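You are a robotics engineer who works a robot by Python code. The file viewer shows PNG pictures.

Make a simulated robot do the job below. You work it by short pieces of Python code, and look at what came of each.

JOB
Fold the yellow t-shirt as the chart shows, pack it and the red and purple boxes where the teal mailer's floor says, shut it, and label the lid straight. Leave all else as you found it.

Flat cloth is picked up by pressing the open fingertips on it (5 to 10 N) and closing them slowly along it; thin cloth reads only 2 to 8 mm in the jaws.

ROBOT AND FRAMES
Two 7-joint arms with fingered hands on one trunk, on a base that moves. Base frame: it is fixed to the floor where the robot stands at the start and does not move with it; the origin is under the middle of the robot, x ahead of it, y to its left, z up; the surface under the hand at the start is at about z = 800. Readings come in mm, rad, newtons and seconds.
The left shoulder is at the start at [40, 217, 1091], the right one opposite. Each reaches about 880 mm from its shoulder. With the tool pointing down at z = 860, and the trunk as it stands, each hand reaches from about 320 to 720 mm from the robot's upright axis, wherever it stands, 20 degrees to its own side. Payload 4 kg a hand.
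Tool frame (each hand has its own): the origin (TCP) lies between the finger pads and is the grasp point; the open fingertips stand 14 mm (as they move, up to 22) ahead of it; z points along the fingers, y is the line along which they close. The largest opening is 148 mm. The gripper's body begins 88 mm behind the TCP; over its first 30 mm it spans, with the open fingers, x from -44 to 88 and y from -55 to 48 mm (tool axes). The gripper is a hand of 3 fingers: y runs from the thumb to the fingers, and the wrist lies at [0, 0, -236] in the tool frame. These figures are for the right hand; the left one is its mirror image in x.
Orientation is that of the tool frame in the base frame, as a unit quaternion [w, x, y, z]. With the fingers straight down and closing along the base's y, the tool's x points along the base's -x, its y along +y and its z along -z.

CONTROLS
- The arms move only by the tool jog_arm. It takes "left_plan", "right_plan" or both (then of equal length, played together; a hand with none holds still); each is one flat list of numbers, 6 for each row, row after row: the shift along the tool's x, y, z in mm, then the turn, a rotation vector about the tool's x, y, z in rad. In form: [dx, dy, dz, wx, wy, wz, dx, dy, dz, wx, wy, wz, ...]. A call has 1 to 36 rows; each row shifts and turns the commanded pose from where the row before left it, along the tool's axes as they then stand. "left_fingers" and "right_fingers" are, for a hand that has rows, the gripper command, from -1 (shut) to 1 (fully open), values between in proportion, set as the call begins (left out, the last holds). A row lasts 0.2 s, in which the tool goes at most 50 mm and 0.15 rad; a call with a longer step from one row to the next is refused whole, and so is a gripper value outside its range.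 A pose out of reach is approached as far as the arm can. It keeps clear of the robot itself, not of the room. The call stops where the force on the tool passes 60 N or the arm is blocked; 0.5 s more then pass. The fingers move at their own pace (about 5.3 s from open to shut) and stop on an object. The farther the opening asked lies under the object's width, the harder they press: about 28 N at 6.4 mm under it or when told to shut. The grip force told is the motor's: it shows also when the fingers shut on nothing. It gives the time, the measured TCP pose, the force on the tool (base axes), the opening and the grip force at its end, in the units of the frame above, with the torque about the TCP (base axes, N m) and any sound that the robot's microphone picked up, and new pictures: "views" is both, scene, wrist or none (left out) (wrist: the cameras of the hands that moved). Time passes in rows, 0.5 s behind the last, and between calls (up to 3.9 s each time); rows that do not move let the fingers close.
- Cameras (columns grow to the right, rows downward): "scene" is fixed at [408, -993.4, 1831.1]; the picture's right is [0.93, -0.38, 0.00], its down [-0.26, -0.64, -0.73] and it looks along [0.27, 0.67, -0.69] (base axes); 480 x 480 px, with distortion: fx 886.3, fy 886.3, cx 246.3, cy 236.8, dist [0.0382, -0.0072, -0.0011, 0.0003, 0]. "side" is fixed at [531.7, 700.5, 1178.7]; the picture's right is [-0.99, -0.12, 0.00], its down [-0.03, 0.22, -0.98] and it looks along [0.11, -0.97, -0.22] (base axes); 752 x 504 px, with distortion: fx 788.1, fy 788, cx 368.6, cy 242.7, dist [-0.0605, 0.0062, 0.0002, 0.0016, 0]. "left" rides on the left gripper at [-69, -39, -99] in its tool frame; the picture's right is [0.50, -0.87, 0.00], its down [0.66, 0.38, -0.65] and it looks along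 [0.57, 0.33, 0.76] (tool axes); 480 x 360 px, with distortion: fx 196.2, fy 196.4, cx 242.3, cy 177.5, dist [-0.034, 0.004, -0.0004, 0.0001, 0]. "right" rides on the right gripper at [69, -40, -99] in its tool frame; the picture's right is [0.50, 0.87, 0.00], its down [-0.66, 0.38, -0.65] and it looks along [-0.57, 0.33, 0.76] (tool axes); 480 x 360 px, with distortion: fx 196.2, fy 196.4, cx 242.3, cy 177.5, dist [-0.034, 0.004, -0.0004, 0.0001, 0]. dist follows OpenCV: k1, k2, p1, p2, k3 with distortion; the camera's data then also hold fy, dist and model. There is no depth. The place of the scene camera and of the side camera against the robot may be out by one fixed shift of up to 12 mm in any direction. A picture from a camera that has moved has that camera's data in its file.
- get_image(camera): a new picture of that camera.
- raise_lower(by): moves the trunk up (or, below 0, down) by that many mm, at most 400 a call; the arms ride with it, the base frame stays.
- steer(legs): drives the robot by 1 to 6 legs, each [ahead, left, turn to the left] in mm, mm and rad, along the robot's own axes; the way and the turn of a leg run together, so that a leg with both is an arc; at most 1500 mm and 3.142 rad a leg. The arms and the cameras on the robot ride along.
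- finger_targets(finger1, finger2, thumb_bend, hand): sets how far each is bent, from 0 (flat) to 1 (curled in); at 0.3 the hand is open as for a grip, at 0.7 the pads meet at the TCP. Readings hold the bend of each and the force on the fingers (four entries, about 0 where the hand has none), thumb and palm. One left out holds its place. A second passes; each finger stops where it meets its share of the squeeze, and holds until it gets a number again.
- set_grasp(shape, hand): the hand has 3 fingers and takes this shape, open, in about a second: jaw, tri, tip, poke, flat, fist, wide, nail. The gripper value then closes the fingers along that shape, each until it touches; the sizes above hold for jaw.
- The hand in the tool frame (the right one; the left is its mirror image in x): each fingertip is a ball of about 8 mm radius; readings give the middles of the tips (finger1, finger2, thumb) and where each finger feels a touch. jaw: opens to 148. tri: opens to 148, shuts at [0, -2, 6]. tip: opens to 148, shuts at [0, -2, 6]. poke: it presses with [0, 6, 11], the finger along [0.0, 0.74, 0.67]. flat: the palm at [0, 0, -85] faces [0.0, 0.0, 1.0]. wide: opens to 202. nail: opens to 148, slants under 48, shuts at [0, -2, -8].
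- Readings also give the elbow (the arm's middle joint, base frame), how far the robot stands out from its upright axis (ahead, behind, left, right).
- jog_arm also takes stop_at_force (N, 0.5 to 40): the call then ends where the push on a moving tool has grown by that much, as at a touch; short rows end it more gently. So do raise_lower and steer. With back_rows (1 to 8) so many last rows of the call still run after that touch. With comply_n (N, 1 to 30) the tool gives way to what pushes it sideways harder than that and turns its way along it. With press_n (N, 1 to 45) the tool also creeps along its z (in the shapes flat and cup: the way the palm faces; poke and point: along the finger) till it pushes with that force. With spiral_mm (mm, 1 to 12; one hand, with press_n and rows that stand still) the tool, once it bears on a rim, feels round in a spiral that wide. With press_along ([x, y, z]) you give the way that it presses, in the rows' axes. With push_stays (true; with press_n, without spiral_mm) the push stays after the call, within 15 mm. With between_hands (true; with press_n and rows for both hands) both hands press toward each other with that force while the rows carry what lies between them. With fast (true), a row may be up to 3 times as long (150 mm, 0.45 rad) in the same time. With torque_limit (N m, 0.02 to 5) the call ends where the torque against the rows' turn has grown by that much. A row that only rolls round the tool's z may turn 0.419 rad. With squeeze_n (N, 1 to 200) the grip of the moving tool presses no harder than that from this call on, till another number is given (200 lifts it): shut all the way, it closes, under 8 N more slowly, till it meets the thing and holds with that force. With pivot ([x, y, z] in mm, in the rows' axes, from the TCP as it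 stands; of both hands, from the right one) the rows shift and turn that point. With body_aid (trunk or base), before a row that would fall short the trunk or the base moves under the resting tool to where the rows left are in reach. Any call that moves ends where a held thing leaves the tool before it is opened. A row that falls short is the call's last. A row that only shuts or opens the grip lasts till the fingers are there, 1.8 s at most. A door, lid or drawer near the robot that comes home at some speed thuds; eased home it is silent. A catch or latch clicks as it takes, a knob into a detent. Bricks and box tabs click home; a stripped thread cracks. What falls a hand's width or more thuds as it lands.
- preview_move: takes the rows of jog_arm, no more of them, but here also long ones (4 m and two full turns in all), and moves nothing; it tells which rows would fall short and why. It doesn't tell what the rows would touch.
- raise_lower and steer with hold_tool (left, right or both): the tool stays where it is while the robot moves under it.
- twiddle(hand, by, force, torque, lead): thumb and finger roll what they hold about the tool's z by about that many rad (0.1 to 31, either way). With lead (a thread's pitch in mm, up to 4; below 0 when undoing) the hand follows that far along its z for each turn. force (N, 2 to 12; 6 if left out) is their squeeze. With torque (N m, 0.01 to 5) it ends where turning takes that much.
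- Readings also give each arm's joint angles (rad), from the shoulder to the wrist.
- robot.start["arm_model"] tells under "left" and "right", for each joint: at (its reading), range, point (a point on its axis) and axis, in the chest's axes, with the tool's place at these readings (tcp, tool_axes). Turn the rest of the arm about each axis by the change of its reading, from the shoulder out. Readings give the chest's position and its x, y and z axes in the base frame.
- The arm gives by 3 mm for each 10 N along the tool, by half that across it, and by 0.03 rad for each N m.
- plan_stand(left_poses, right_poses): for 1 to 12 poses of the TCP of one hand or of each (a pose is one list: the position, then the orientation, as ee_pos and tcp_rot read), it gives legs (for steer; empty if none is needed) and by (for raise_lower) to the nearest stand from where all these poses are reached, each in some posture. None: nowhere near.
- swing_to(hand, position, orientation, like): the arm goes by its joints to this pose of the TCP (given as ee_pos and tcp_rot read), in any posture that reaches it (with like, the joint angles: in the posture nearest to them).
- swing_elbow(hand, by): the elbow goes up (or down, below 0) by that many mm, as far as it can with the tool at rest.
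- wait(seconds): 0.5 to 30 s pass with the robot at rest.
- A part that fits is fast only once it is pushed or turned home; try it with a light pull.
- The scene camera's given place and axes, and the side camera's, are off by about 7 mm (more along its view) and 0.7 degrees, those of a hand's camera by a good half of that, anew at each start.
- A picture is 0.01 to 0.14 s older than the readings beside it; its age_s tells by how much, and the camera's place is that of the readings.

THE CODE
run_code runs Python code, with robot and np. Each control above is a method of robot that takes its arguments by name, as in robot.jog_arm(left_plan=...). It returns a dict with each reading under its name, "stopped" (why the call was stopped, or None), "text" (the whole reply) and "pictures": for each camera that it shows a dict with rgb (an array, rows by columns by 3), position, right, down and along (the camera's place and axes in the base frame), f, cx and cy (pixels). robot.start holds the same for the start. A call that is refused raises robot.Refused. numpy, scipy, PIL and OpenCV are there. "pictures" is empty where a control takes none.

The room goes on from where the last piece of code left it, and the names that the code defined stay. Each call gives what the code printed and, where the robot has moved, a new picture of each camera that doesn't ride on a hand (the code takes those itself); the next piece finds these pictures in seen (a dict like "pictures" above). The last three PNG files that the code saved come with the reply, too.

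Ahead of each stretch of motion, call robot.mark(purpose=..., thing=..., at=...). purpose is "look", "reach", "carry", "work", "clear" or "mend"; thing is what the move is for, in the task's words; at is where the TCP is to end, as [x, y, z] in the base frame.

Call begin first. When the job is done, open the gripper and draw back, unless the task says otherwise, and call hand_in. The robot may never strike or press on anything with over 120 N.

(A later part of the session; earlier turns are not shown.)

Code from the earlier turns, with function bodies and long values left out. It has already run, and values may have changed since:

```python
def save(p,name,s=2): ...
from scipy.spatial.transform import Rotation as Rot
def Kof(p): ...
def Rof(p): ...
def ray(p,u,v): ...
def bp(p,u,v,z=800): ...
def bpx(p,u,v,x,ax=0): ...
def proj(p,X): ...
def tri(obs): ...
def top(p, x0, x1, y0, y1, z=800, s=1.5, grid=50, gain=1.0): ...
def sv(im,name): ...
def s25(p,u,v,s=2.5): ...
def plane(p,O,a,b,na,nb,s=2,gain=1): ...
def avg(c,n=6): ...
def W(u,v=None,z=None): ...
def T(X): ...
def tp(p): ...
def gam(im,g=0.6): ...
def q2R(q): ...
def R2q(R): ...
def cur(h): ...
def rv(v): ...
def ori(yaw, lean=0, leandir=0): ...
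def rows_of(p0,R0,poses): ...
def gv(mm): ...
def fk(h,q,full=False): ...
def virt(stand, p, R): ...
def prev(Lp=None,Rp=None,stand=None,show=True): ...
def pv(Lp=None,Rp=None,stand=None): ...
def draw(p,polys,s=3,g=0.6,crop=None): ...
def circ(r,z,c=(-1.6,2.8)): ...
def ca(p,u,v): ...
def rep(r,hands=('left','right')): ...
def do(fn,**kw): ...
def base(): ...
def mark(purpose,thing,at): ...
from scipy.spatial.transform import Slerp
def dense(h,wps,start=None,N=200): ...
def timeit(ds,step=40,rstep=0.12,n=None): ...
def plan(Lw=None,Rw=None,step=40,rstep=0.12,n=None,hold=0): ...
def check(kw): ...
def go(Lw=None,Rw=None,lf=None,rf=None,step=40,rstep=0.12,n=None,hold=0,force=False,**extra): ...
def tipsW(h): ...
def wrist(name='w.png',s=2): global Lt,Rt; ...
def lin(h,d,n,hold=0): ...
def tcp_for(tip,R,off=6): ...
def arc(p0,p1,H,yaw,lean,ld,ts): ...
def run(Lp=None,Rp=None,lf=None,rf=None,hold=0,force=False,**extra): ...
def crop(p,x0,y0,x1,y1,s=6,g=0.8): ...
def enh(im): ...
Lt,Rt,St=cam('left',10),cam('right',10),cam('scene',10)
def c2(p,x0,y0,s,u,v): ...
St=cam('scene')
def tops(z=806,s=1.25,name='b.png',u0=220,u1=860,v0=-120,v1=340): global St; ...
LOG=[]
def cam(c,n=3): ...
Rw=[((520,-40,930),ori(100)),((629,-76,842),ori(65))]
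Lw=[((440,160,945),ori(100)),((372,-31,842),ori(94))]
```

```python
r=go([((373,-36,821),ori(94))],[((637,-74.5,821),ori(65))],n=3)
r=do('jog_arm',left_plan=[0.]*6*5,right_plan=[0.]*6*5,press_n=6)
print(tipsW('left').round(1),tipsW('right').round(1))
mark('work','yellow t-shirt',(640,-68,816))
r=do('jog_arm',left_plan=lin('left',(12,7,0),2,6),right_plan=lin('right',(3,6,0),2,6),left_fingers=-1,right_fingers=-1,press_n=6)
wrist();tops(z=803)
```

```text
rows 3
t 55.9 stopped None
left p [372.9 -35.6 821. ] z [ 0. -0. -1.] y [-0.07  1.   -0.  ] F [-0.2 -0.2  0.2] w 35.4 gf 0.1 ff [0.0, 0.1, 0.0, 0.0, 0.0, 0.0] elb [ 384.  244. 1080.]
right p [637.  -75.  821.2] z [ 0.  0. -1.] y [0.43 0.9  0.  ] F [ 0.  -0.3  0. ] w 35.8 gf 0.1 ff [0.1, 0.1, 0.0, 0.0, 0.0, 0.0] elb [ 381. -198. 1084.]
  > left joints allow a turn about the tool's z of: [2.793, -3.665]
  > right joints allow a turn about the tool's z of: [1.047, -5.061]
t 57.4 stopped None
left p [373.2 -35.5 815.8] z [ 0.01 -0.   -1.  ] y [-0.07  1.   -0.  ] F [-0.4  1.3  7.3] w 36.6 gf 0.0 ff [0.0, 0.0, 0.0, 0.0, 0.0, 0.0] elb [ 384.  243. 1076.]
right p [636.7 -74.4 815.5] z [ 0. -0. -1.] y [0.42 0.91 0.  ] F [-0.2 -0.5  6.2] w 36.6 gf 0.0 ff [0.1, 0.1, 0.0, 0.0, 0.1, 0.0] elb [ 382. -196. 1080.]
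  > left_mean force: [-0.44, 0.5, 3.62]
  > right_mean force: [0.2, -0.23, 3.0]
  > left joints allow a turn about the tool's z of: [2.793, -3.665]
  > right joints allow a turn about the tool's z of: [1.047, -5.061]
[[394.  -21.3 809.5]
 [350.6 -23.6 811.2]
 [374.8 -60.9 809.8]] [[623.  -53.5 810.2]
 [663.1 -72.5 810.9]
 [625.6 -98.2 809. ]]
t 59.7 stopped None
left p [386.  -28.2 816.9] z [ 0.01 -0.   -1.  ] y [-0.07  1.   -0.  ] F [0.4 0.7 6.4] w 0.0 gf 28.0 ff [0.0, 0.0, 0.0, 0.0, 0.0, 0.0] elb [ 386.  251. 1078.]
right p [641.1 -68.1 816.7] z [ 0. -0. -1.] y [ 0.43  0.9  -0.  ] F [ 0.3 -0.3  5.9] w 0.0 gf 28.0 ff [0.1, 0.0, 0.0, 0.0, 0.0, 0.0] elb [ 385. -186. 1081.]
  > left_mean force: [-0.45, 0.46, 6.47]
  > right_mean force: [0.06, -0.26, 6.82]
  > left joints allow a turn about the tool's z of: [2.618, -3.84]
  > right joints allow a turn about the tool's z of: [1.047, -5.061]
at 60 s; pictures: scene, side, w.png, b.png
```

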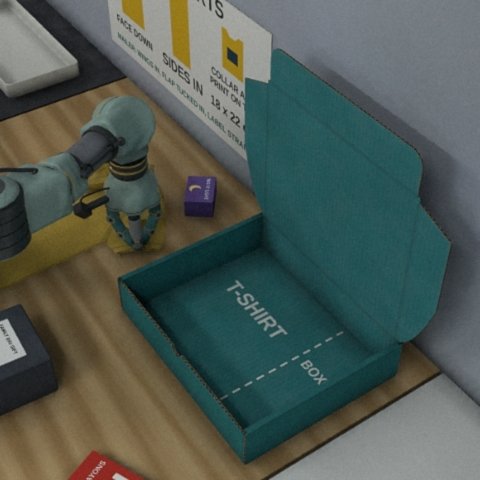

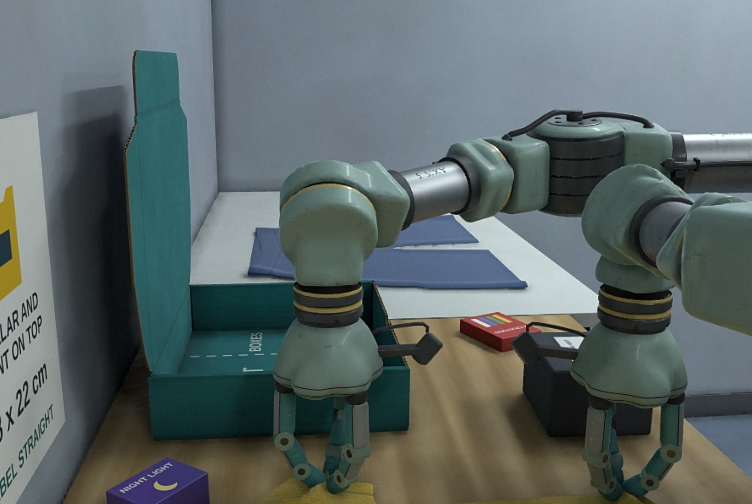

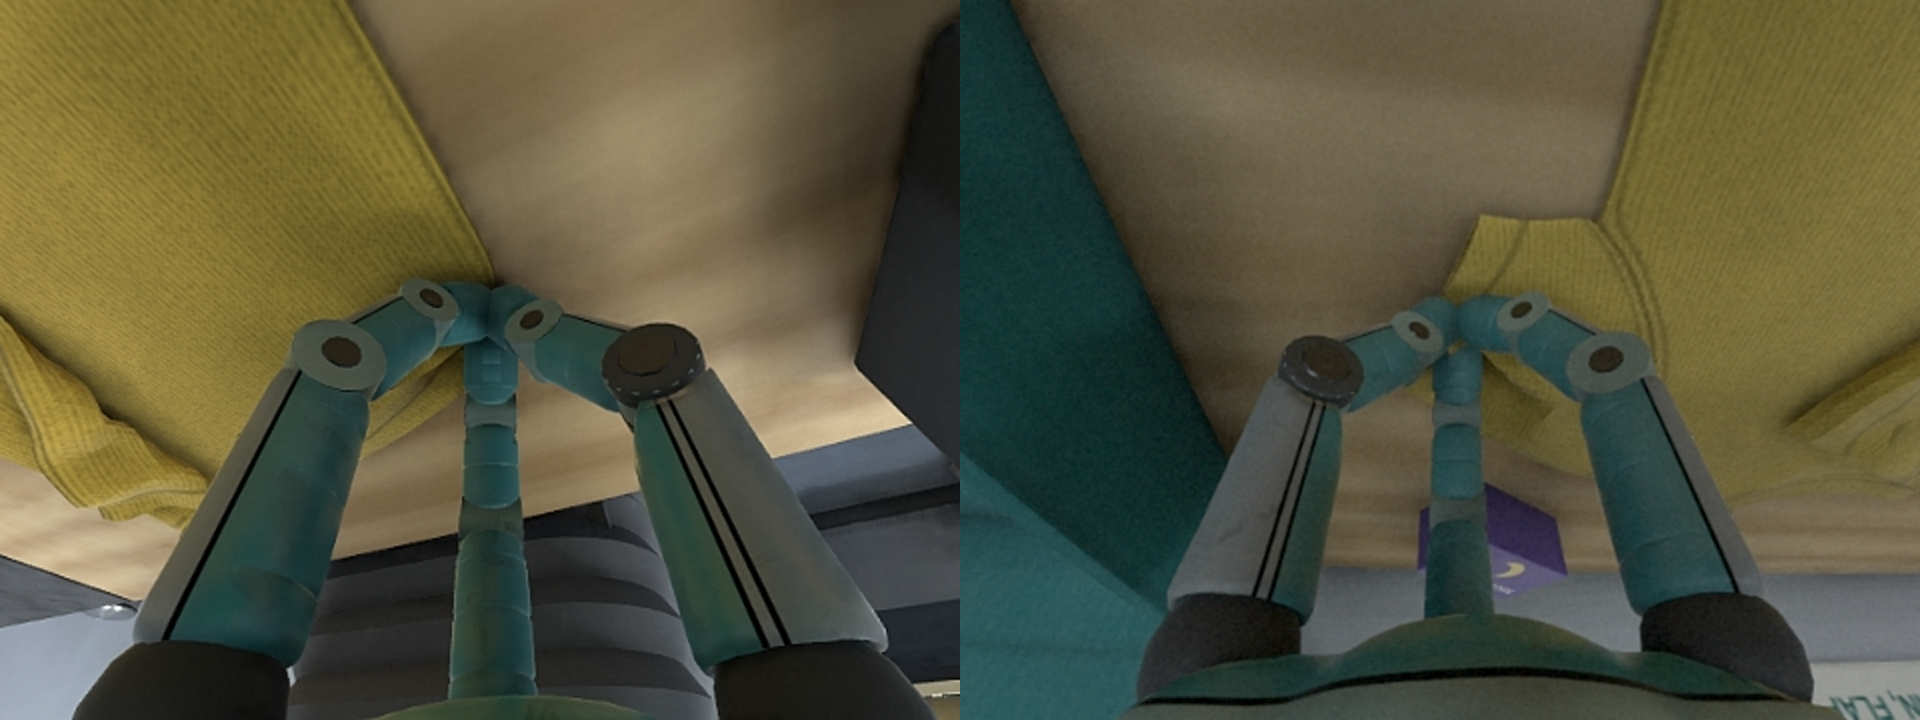

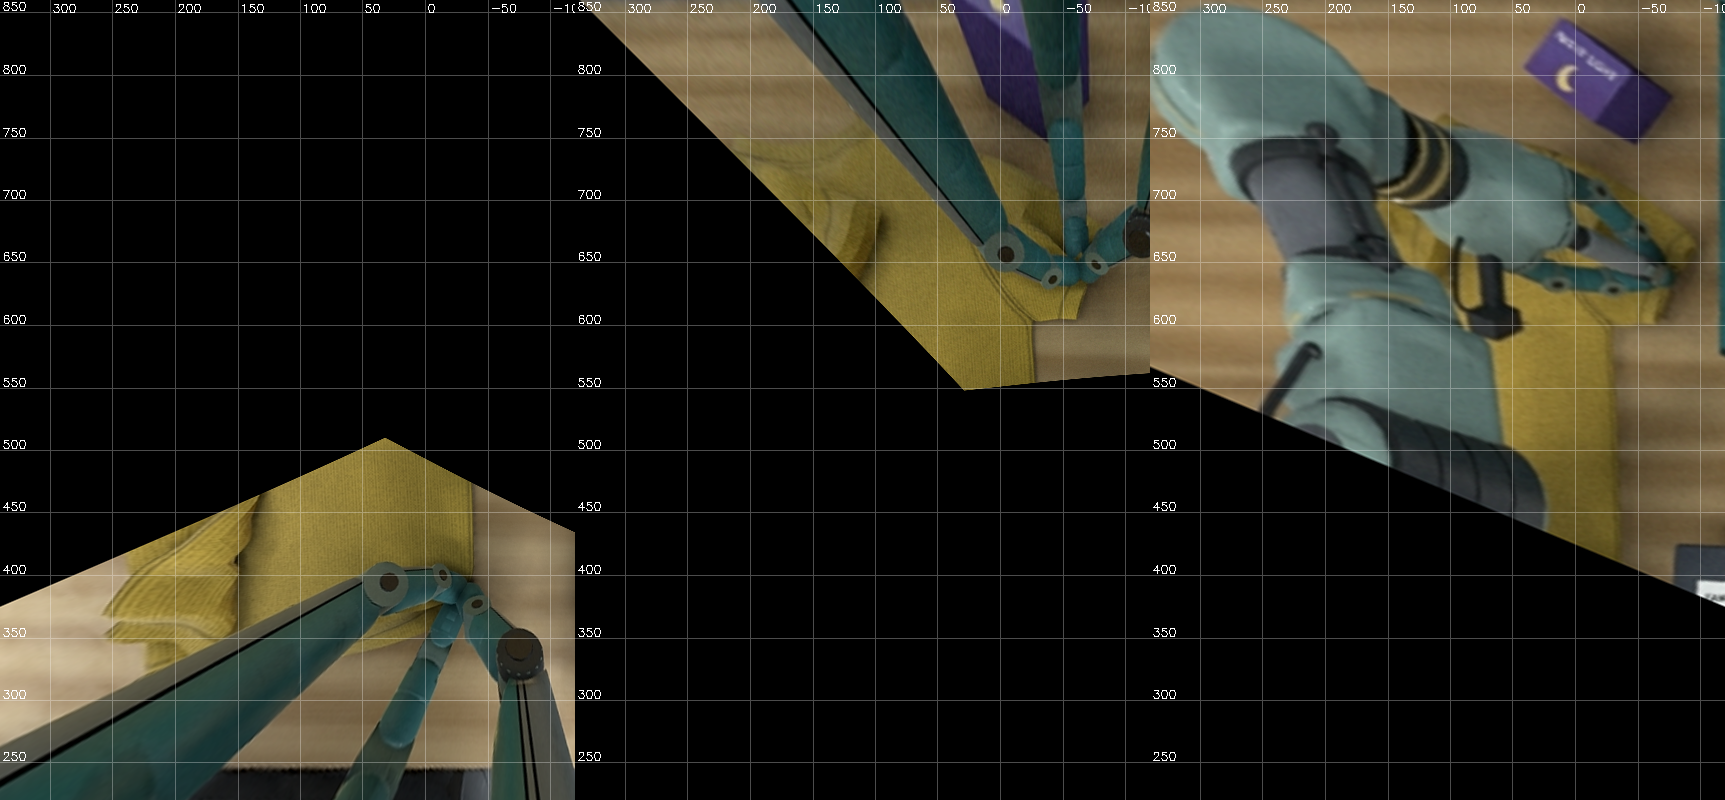

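```python
def seg(p0,p1,o0,o1,n,bow=0):
    out=[];sl=Slerp([0,1],Rot.from_matrix([o0,o1]))
    for i in range(1,n+1):
        t=i/n;p=np.array(p0,float)*(1-t)+np.array(p1,float)*t;p[2]+=bow*np.sin(np.pi*t);R=sl(t).as_matrix();out.append((tcp_for(p,R),R))
    return out
mark('work','yellow t-shirt',(626,150,838))
oL1,oR1=ori(94,24,94),ori(75,12,140)
r=run(seg((386,-28,811),(383,24,857),ori(94),oL1,8,6),seg((641,-68,811),(635,42,914),ori(65),oR1,8,10))
wrist();tops(z=803)
```

```text
t 62.8 stopped None
left p [382.6  25.8 858.5] z [ 0.02 -0.41 -0.91] y [-0.06  0.91 -0.41] F [0.7 0.7 0.2] w 0.0 gf 27.8 ff [0.1, 0.1, 0.0, 0.0, 0.0, 0.0] elb [ 383.  398. 1038.]
right p [632.4  42.7 916.3] z [ 0.16 -0.13 -0.98] y [ 0.26  0.96 -0.09] F [-0.6 -0.8  0.5] w 0.0 gf 28.1 ff [0.1, 0.1, 0.1, 0.0, 0.0, 0.0] elb [ 387. -120. 1151.]
  > left joints allow a turn about the tool's z of: [2.967, -3.84]
  > right joints allow a turn about the tool's z of: [1.222, -5.061]
at 63 s; pictures: scene, side, w.png, b.png
```

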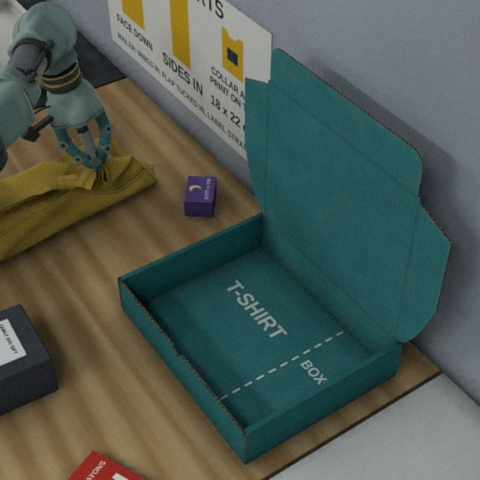

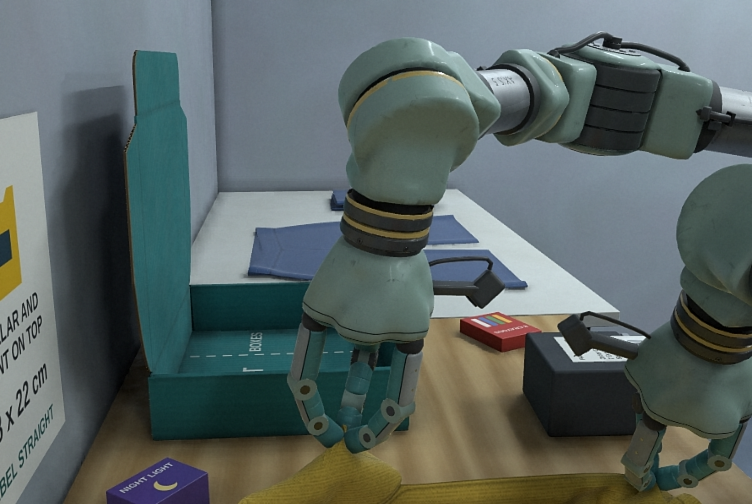

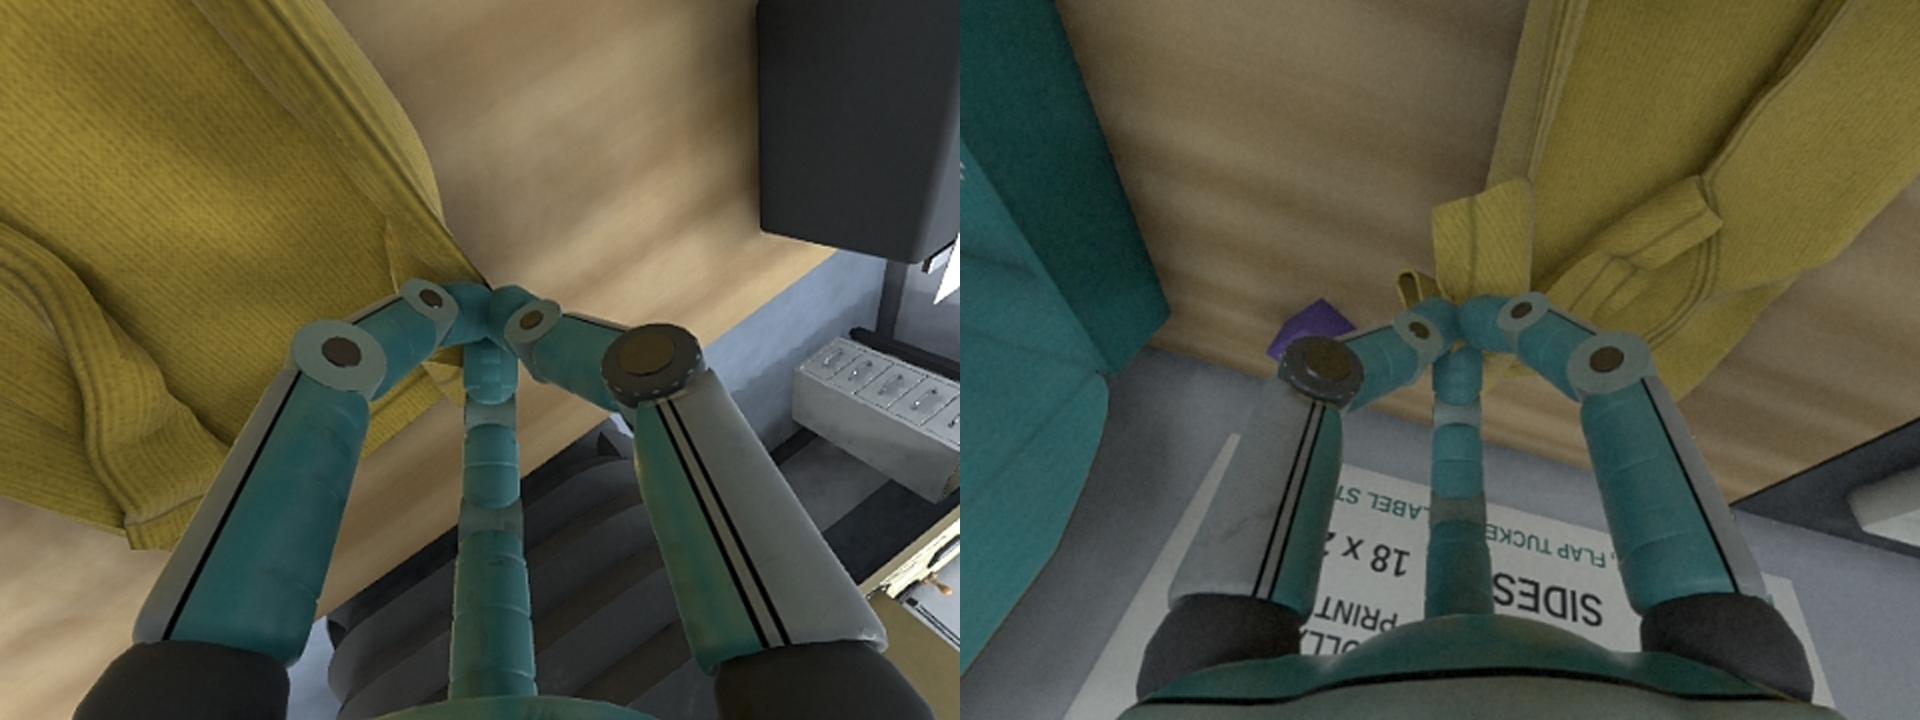

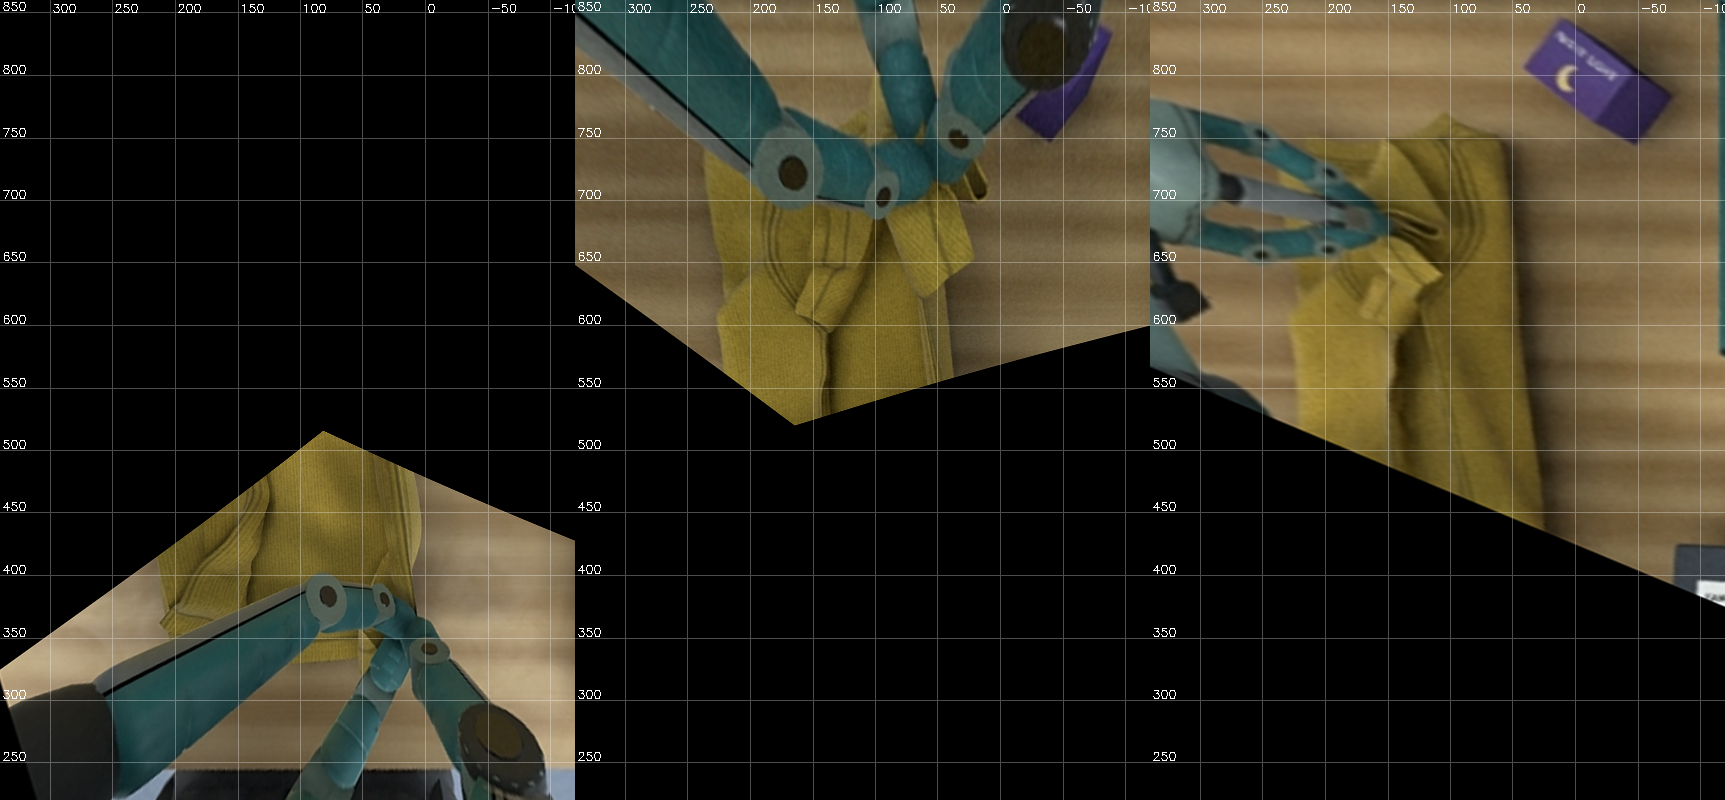

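```python
oL2,oR2=ori(94,45,94),ori(85,25,135)
r=run(seg((383,24,857),(381,64,826),oL1,oL2,8,2),seg((635,42,914),(632,128,838),oR1,oR2,8,-4),hold=1)
wrist();tops(z=808)
```

```text
t 65.9 stopped None
left p [380.4  68.1 830.7] z [ 0.05 -0.71 -0.71] y [-0.05  0.7  -0.71] F [1.4 1.3 0.7] w 0.0 gf 28.1 ff [0.1, 0.0, 0.0, 0.0, 0.0, 0.1] elb [314. 504. 948.]
right p [630.3 129.8 843.3] z [ 0.3  -0.3  -0.91] y [ 0.13  0.95 -0.27] F [-1.8 -0.8  1.2] w 0.0 gf 27.8 ff [0.1, 0.0, 0.0, 0.0, 0.0, 0.0] elb [ 380.  -14. 1106.]
  > left joints allow a turn about the tool's z of: [4.189, -4.014]
  > right joints allow a turn about the tool's z of: [1.047, -5.236]
at 66 s; pictures: scene, side, w.png, b.png
```

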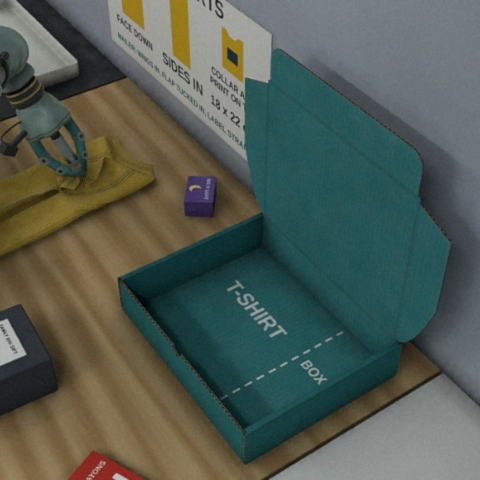

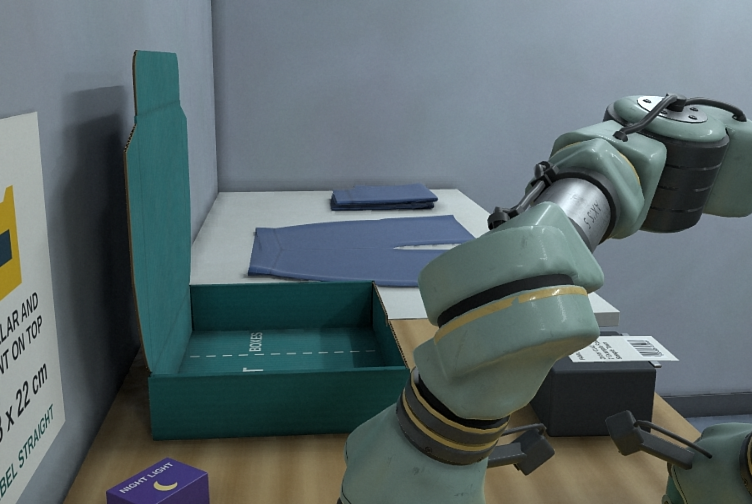

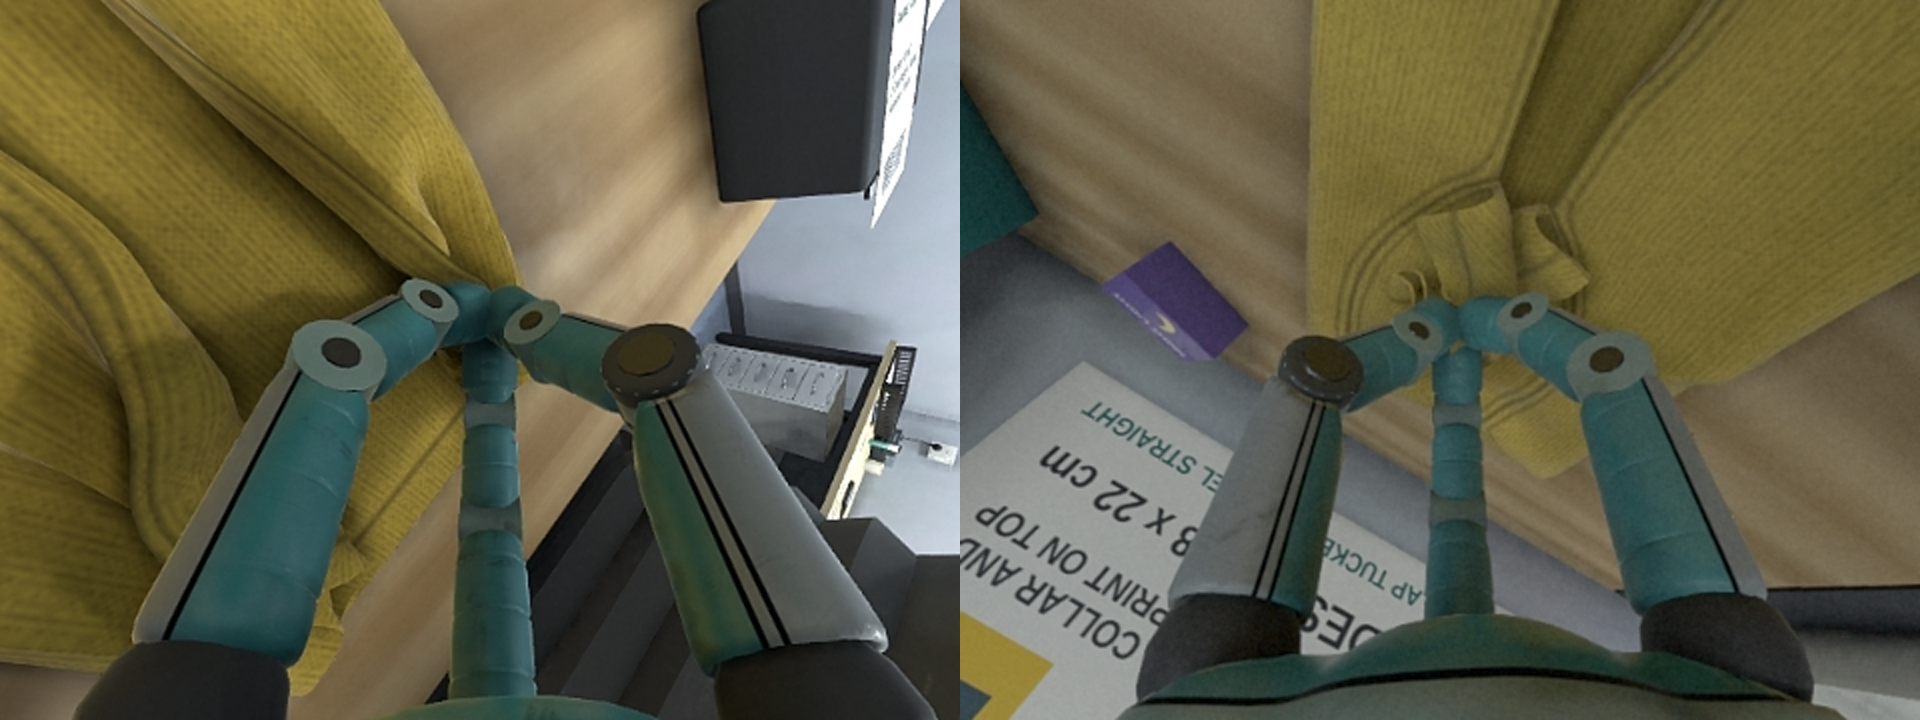

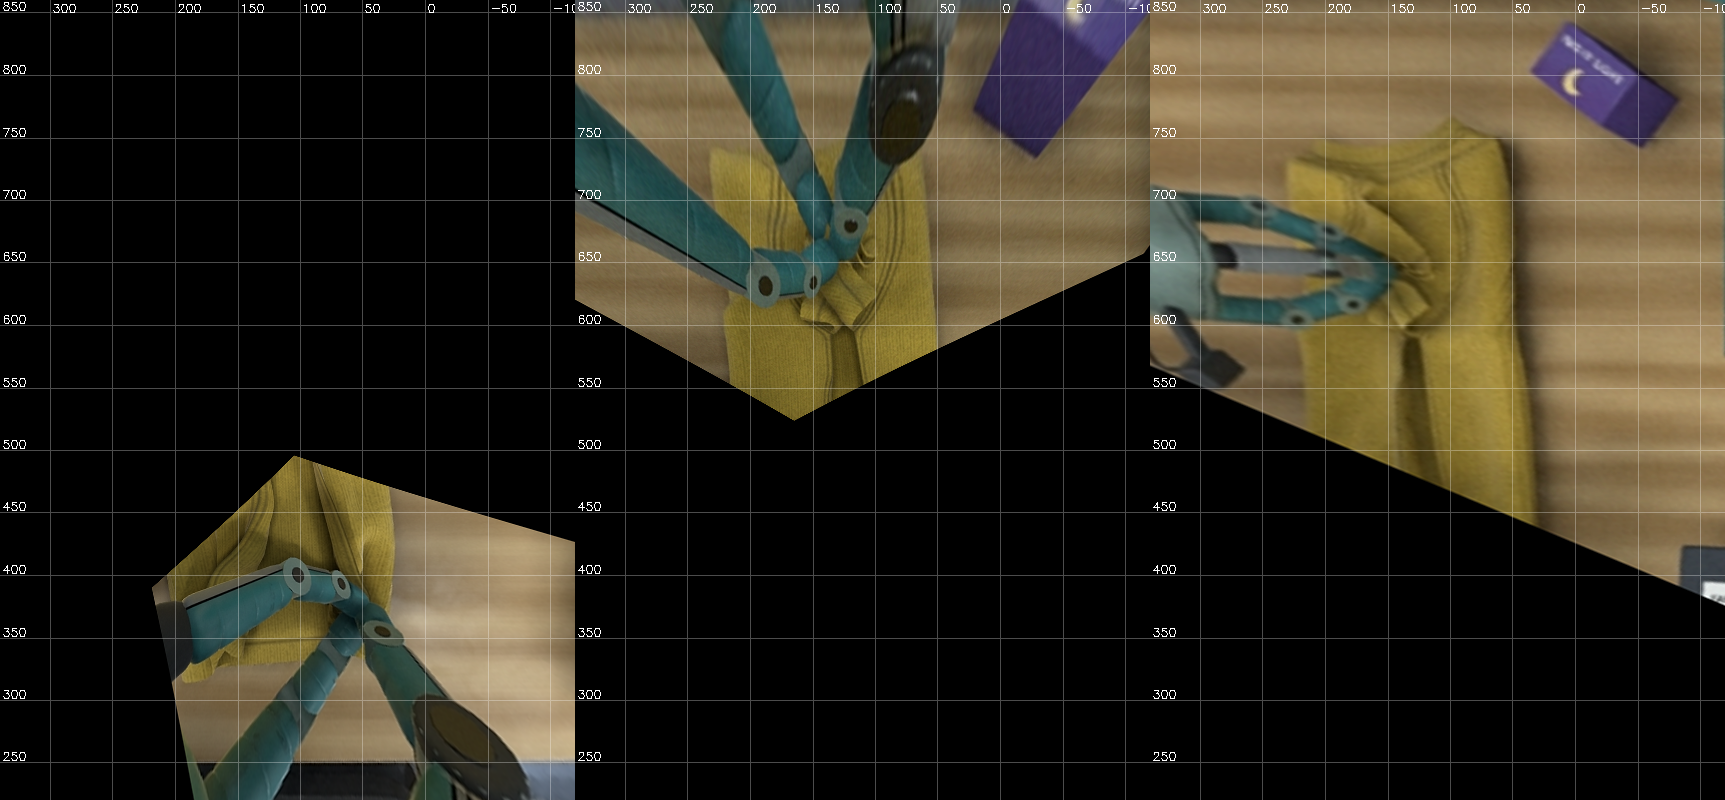

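```python
mark('clear','yellow t-shirt',(600,40,950))
pl,Ql=cur('left');pr,Qr=cur('right')
r=run([(pl+[0,3*i,0.8*i],Ql) for i in range(1,5)],[(pr+[0,3*i,0.8*i],Qr) for i in range(1,5)],lf=34,rf=34)
mark('reach','yellow t-shirt',(600,50,950))
Lw=[((385,105,885),ori(100,35,94)),((470,230,950),ori(140,15,120)),((590,225,950),ori(184,15,160))]
Rw=[((625,135,895),ori(95,22,145)),((605,70,950),ori(140,12,180)),((600,55,950),ori(184,15,-160))]
r=go(Lw,Rw,lf=44,rf=44,hold=1)
wrist();tops(z=808)
```

```text
t 67.4 stopped None
left p [380.5  79.7 834.3] z [ 0.05 -0.71 -0.7 ] y [-0.05  0.7  -0.71] F [1.4 0.7 0.3] w 33.8 gf 0.0 ff [0.0, 0.1, 0.1, 0.0, 0.0, 0.0] elb [310. 514. 952.]
right p [630.1 141.5 846.9] z [ 0.3  -0.3  -0.91] y [ 0.13  0.95 -0.27] F [-1.2 -1.   1.3] w 35.4 gf 0.1 ff [0.0, 0.0, 0.1, 0.0, 0.0, 0.0] elb [ 376.   -0. 1106.]
  > left joints allow a turn about the tool's z of: [4.189, -4.189]
  > right joints allow a turn about the tool's z of: [1.047, -5.061]
rows 18
t 72.4 stopped None
left p [590.3 225.3 951.1] z [ 0.24 -0.09 -0.97] y [-0.97 -0.08 -0.24] F [-0.4  0.8 -0.1] w 43.0 gf 0.0 ff [0.0, 0.1, 0.1, 0.0, 0.1, 0.1] elb [ 365.  465. 1121.]
right p [600.4  54.8 949.8] z [ 0.24  0.09 -0.97] y [-0.97 -0.05 -0.25] F [-0.2  0.1  0.7] w 44.5 gf 0.1 ff [0.1, 0.0, 0.1, 0.0, 0.1, 0.0] elb [ 370. -191. 1186.]
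  > left joints allow a turn about the tool's z of: [3.665, -2.793]
  > right joints allow a turn about the tool's z of: [2.967, -3.491]
at 72 s; pictures: scene, side, w.png, b.png
```

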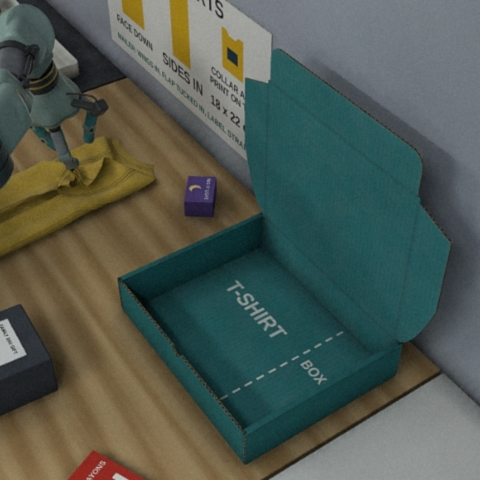

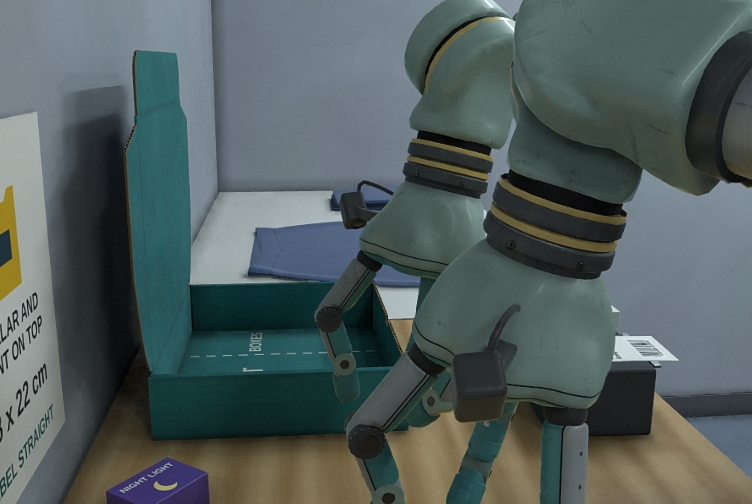

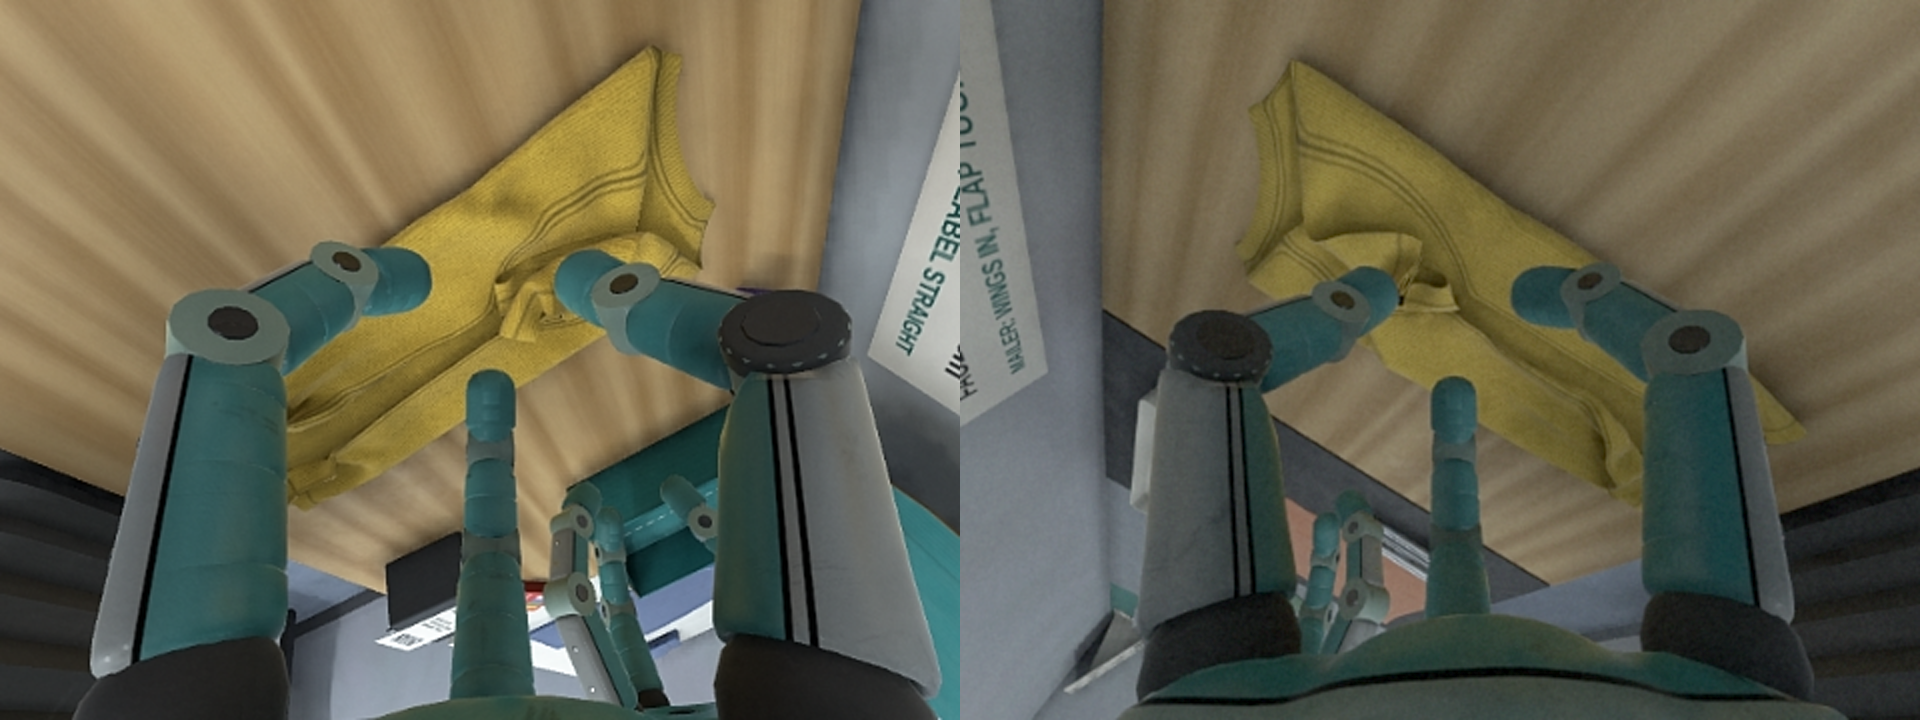

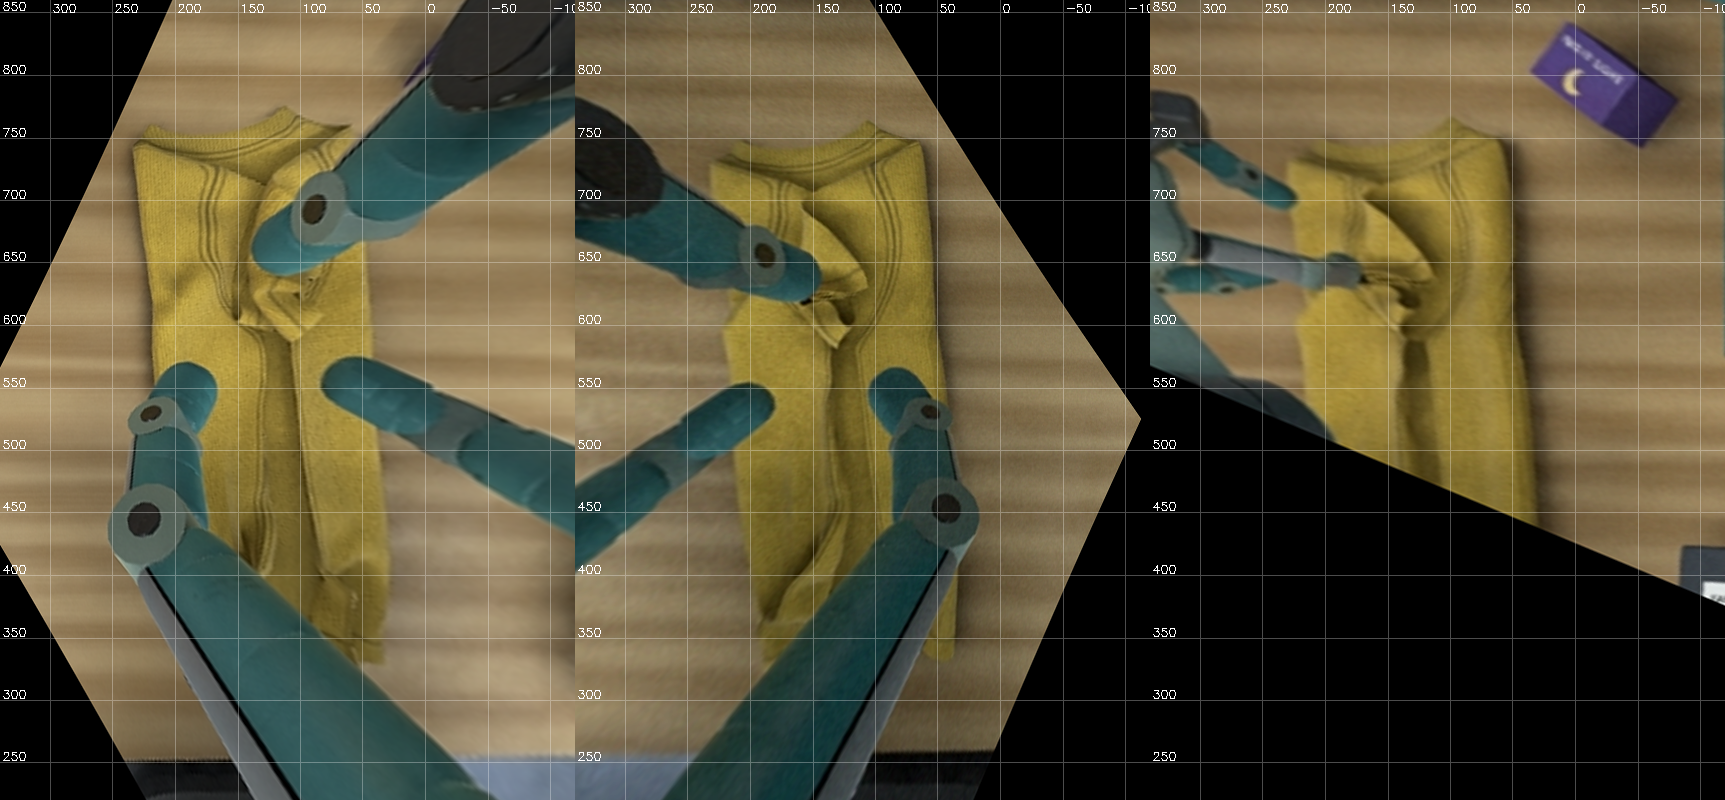

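```python
mark('work','yellow t-shirt',(339,112,818))
Lw=[((480,150,915),ori(145,5,160)),((412,120,826),ori(124.5,1,180))]
Rw=[((610,20,950),ori(195,10,-150)),((620,-20,940),ori(210,4,-120))]
pv(Lw+[((339,112,818),ori(120,1,180)),((500,200,930),ori(150)),((640,190,817),ori(150,3,90)),((500,190,960),ori(150,3,90)),((320,190,835),ori(150,3,90))],
   Rw+[Rw[-1],Rw[-1],((640,32,817),ori(210,3,-90)),((500,32,960),ori(210,3,-90)),((320,32,835),ori(210,3,-90))])
r=go(Lw,Rw,lf=100,rf=44)
r=do('jog_arm',left_plan=[0.]*6*7,press_n=6)
print(tipsW('left').round(1));wrist()
```

```text
['every row is in reach']
rows 11
t 75.2 stopped None
left p [411.3 119.5 825.9] z [ 0.02  0.   -1.  ] y [-0.57  0.82 -0.01] F [-0.1  0.   0. ] w 99.5 gf 0.0 ff [0.0, 0.1, 0.1, 0.1, 0.0, 0.0] elb [ 386.  398. 1073.]
right p [619.6 -20.7 940.2] z [ 0.03  0.06 -1.  ] y [-0.86 -0.5  -0.06] F [ 0.2 -0.4  0.2] w 44.5 gf 0.0 ff [0.1, 0.0, 0.0, 0.0, 0.0, 0.0] elb [ 372. -188. 1183.]
  > left joints allow a turn about the tool's z of: [3.142, -3.316]
  > right joints allow a turn about the tool's z of: [3.491, -2.618]
t 76.8 stopped None
left p [411.8 119.1 817.5] z [ 0.02  0.   -1.  ] y [-0.57  0.82 -0.01] F [-0.2  0.4  5.1] w 99.7 gf 0.0 ff [0.0, 0.1, 0.0, 0.0, 0.0, 0.0] elb [ 386.  397. 1067.]
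right p [619.6 -20.6 940.5] z [ 0.03  0.06 -1.  ] y [-0.86 -0.5  -0.06] F [-0.1 -0.1  0.2] w 44.5 gf 0.0 ff [0.0, 0.0, 0.1, 0.0, 0.1, 0.0] elb [ 372. -187. 1182.]
  > left_mean force: [-0.13, 0.17, 2.01]
  > right_mean force: [0.16, -0.01, 0.05]
  > left joints allow a turn about the tool's z of: [3.316, -3.316]
[[436.6 171.7 812.7]
 [354.2 113.9 810.7]
 [445.1  70.5 812.1]]
at 77 s; pictures: scene, side, w.png
```

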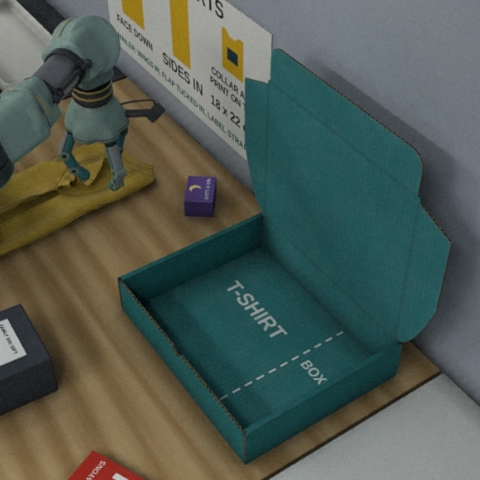

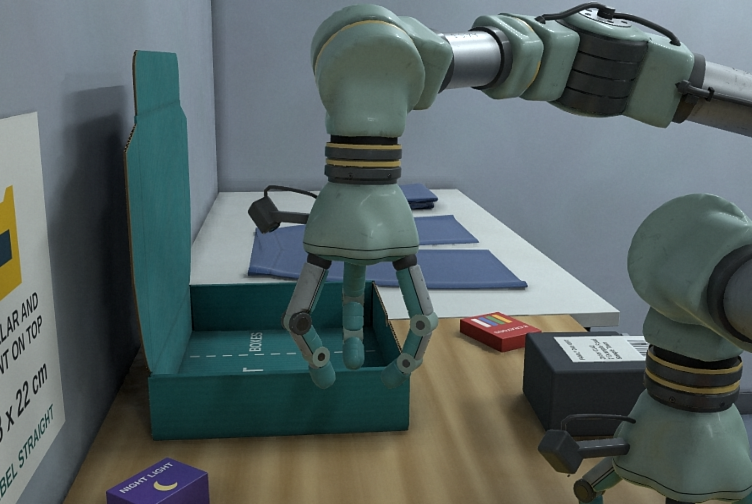

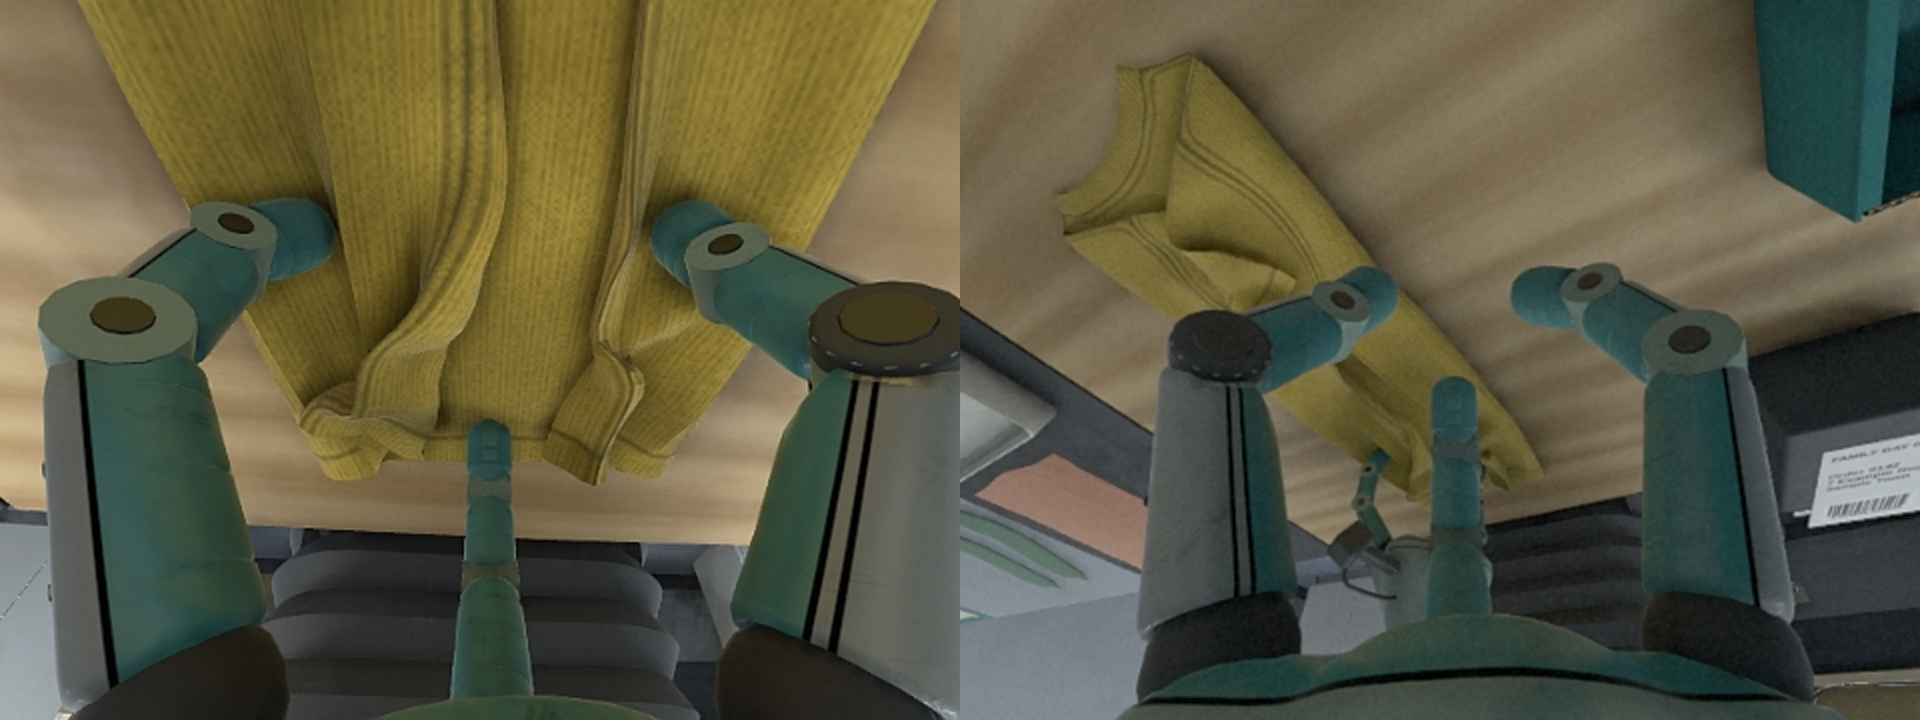

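```python
p,Q=cur('left')
r=go([((340,113,p[2]),ori(120,1,180))],step=10,press_n=6)
wrist();tops(z=808)
```

```text
rows 10
t 79.5 stopped None
left p [341.3 112.9 817.6] z [ 0.02  0.   -1.  ] y [-0.5   0.87 -0.01] F [2.3 0.3 7.5] w 101.1 gf 0.1 ff [0.0, 0.0, 0.1, 0.0, 0.0, 0.1] elb [ 388.  387. 1062.]
right p [619.7 -20.6 940.4] z [ 0.03  0.06 -1.  ] y [-0.86 -0.5  -0.06] F [0.1 0.2 0.2] w 44.5 gf 0.0 ff [0.0, 0.1, 0.0, 0.0, 0.0, 0.1] elb [ 372. -187. 1183.]
  > left joints allow a turn about the tool's z of: [3.491, -3.142]
at 80 s; pictures: scene, side, w.png, b.png
```

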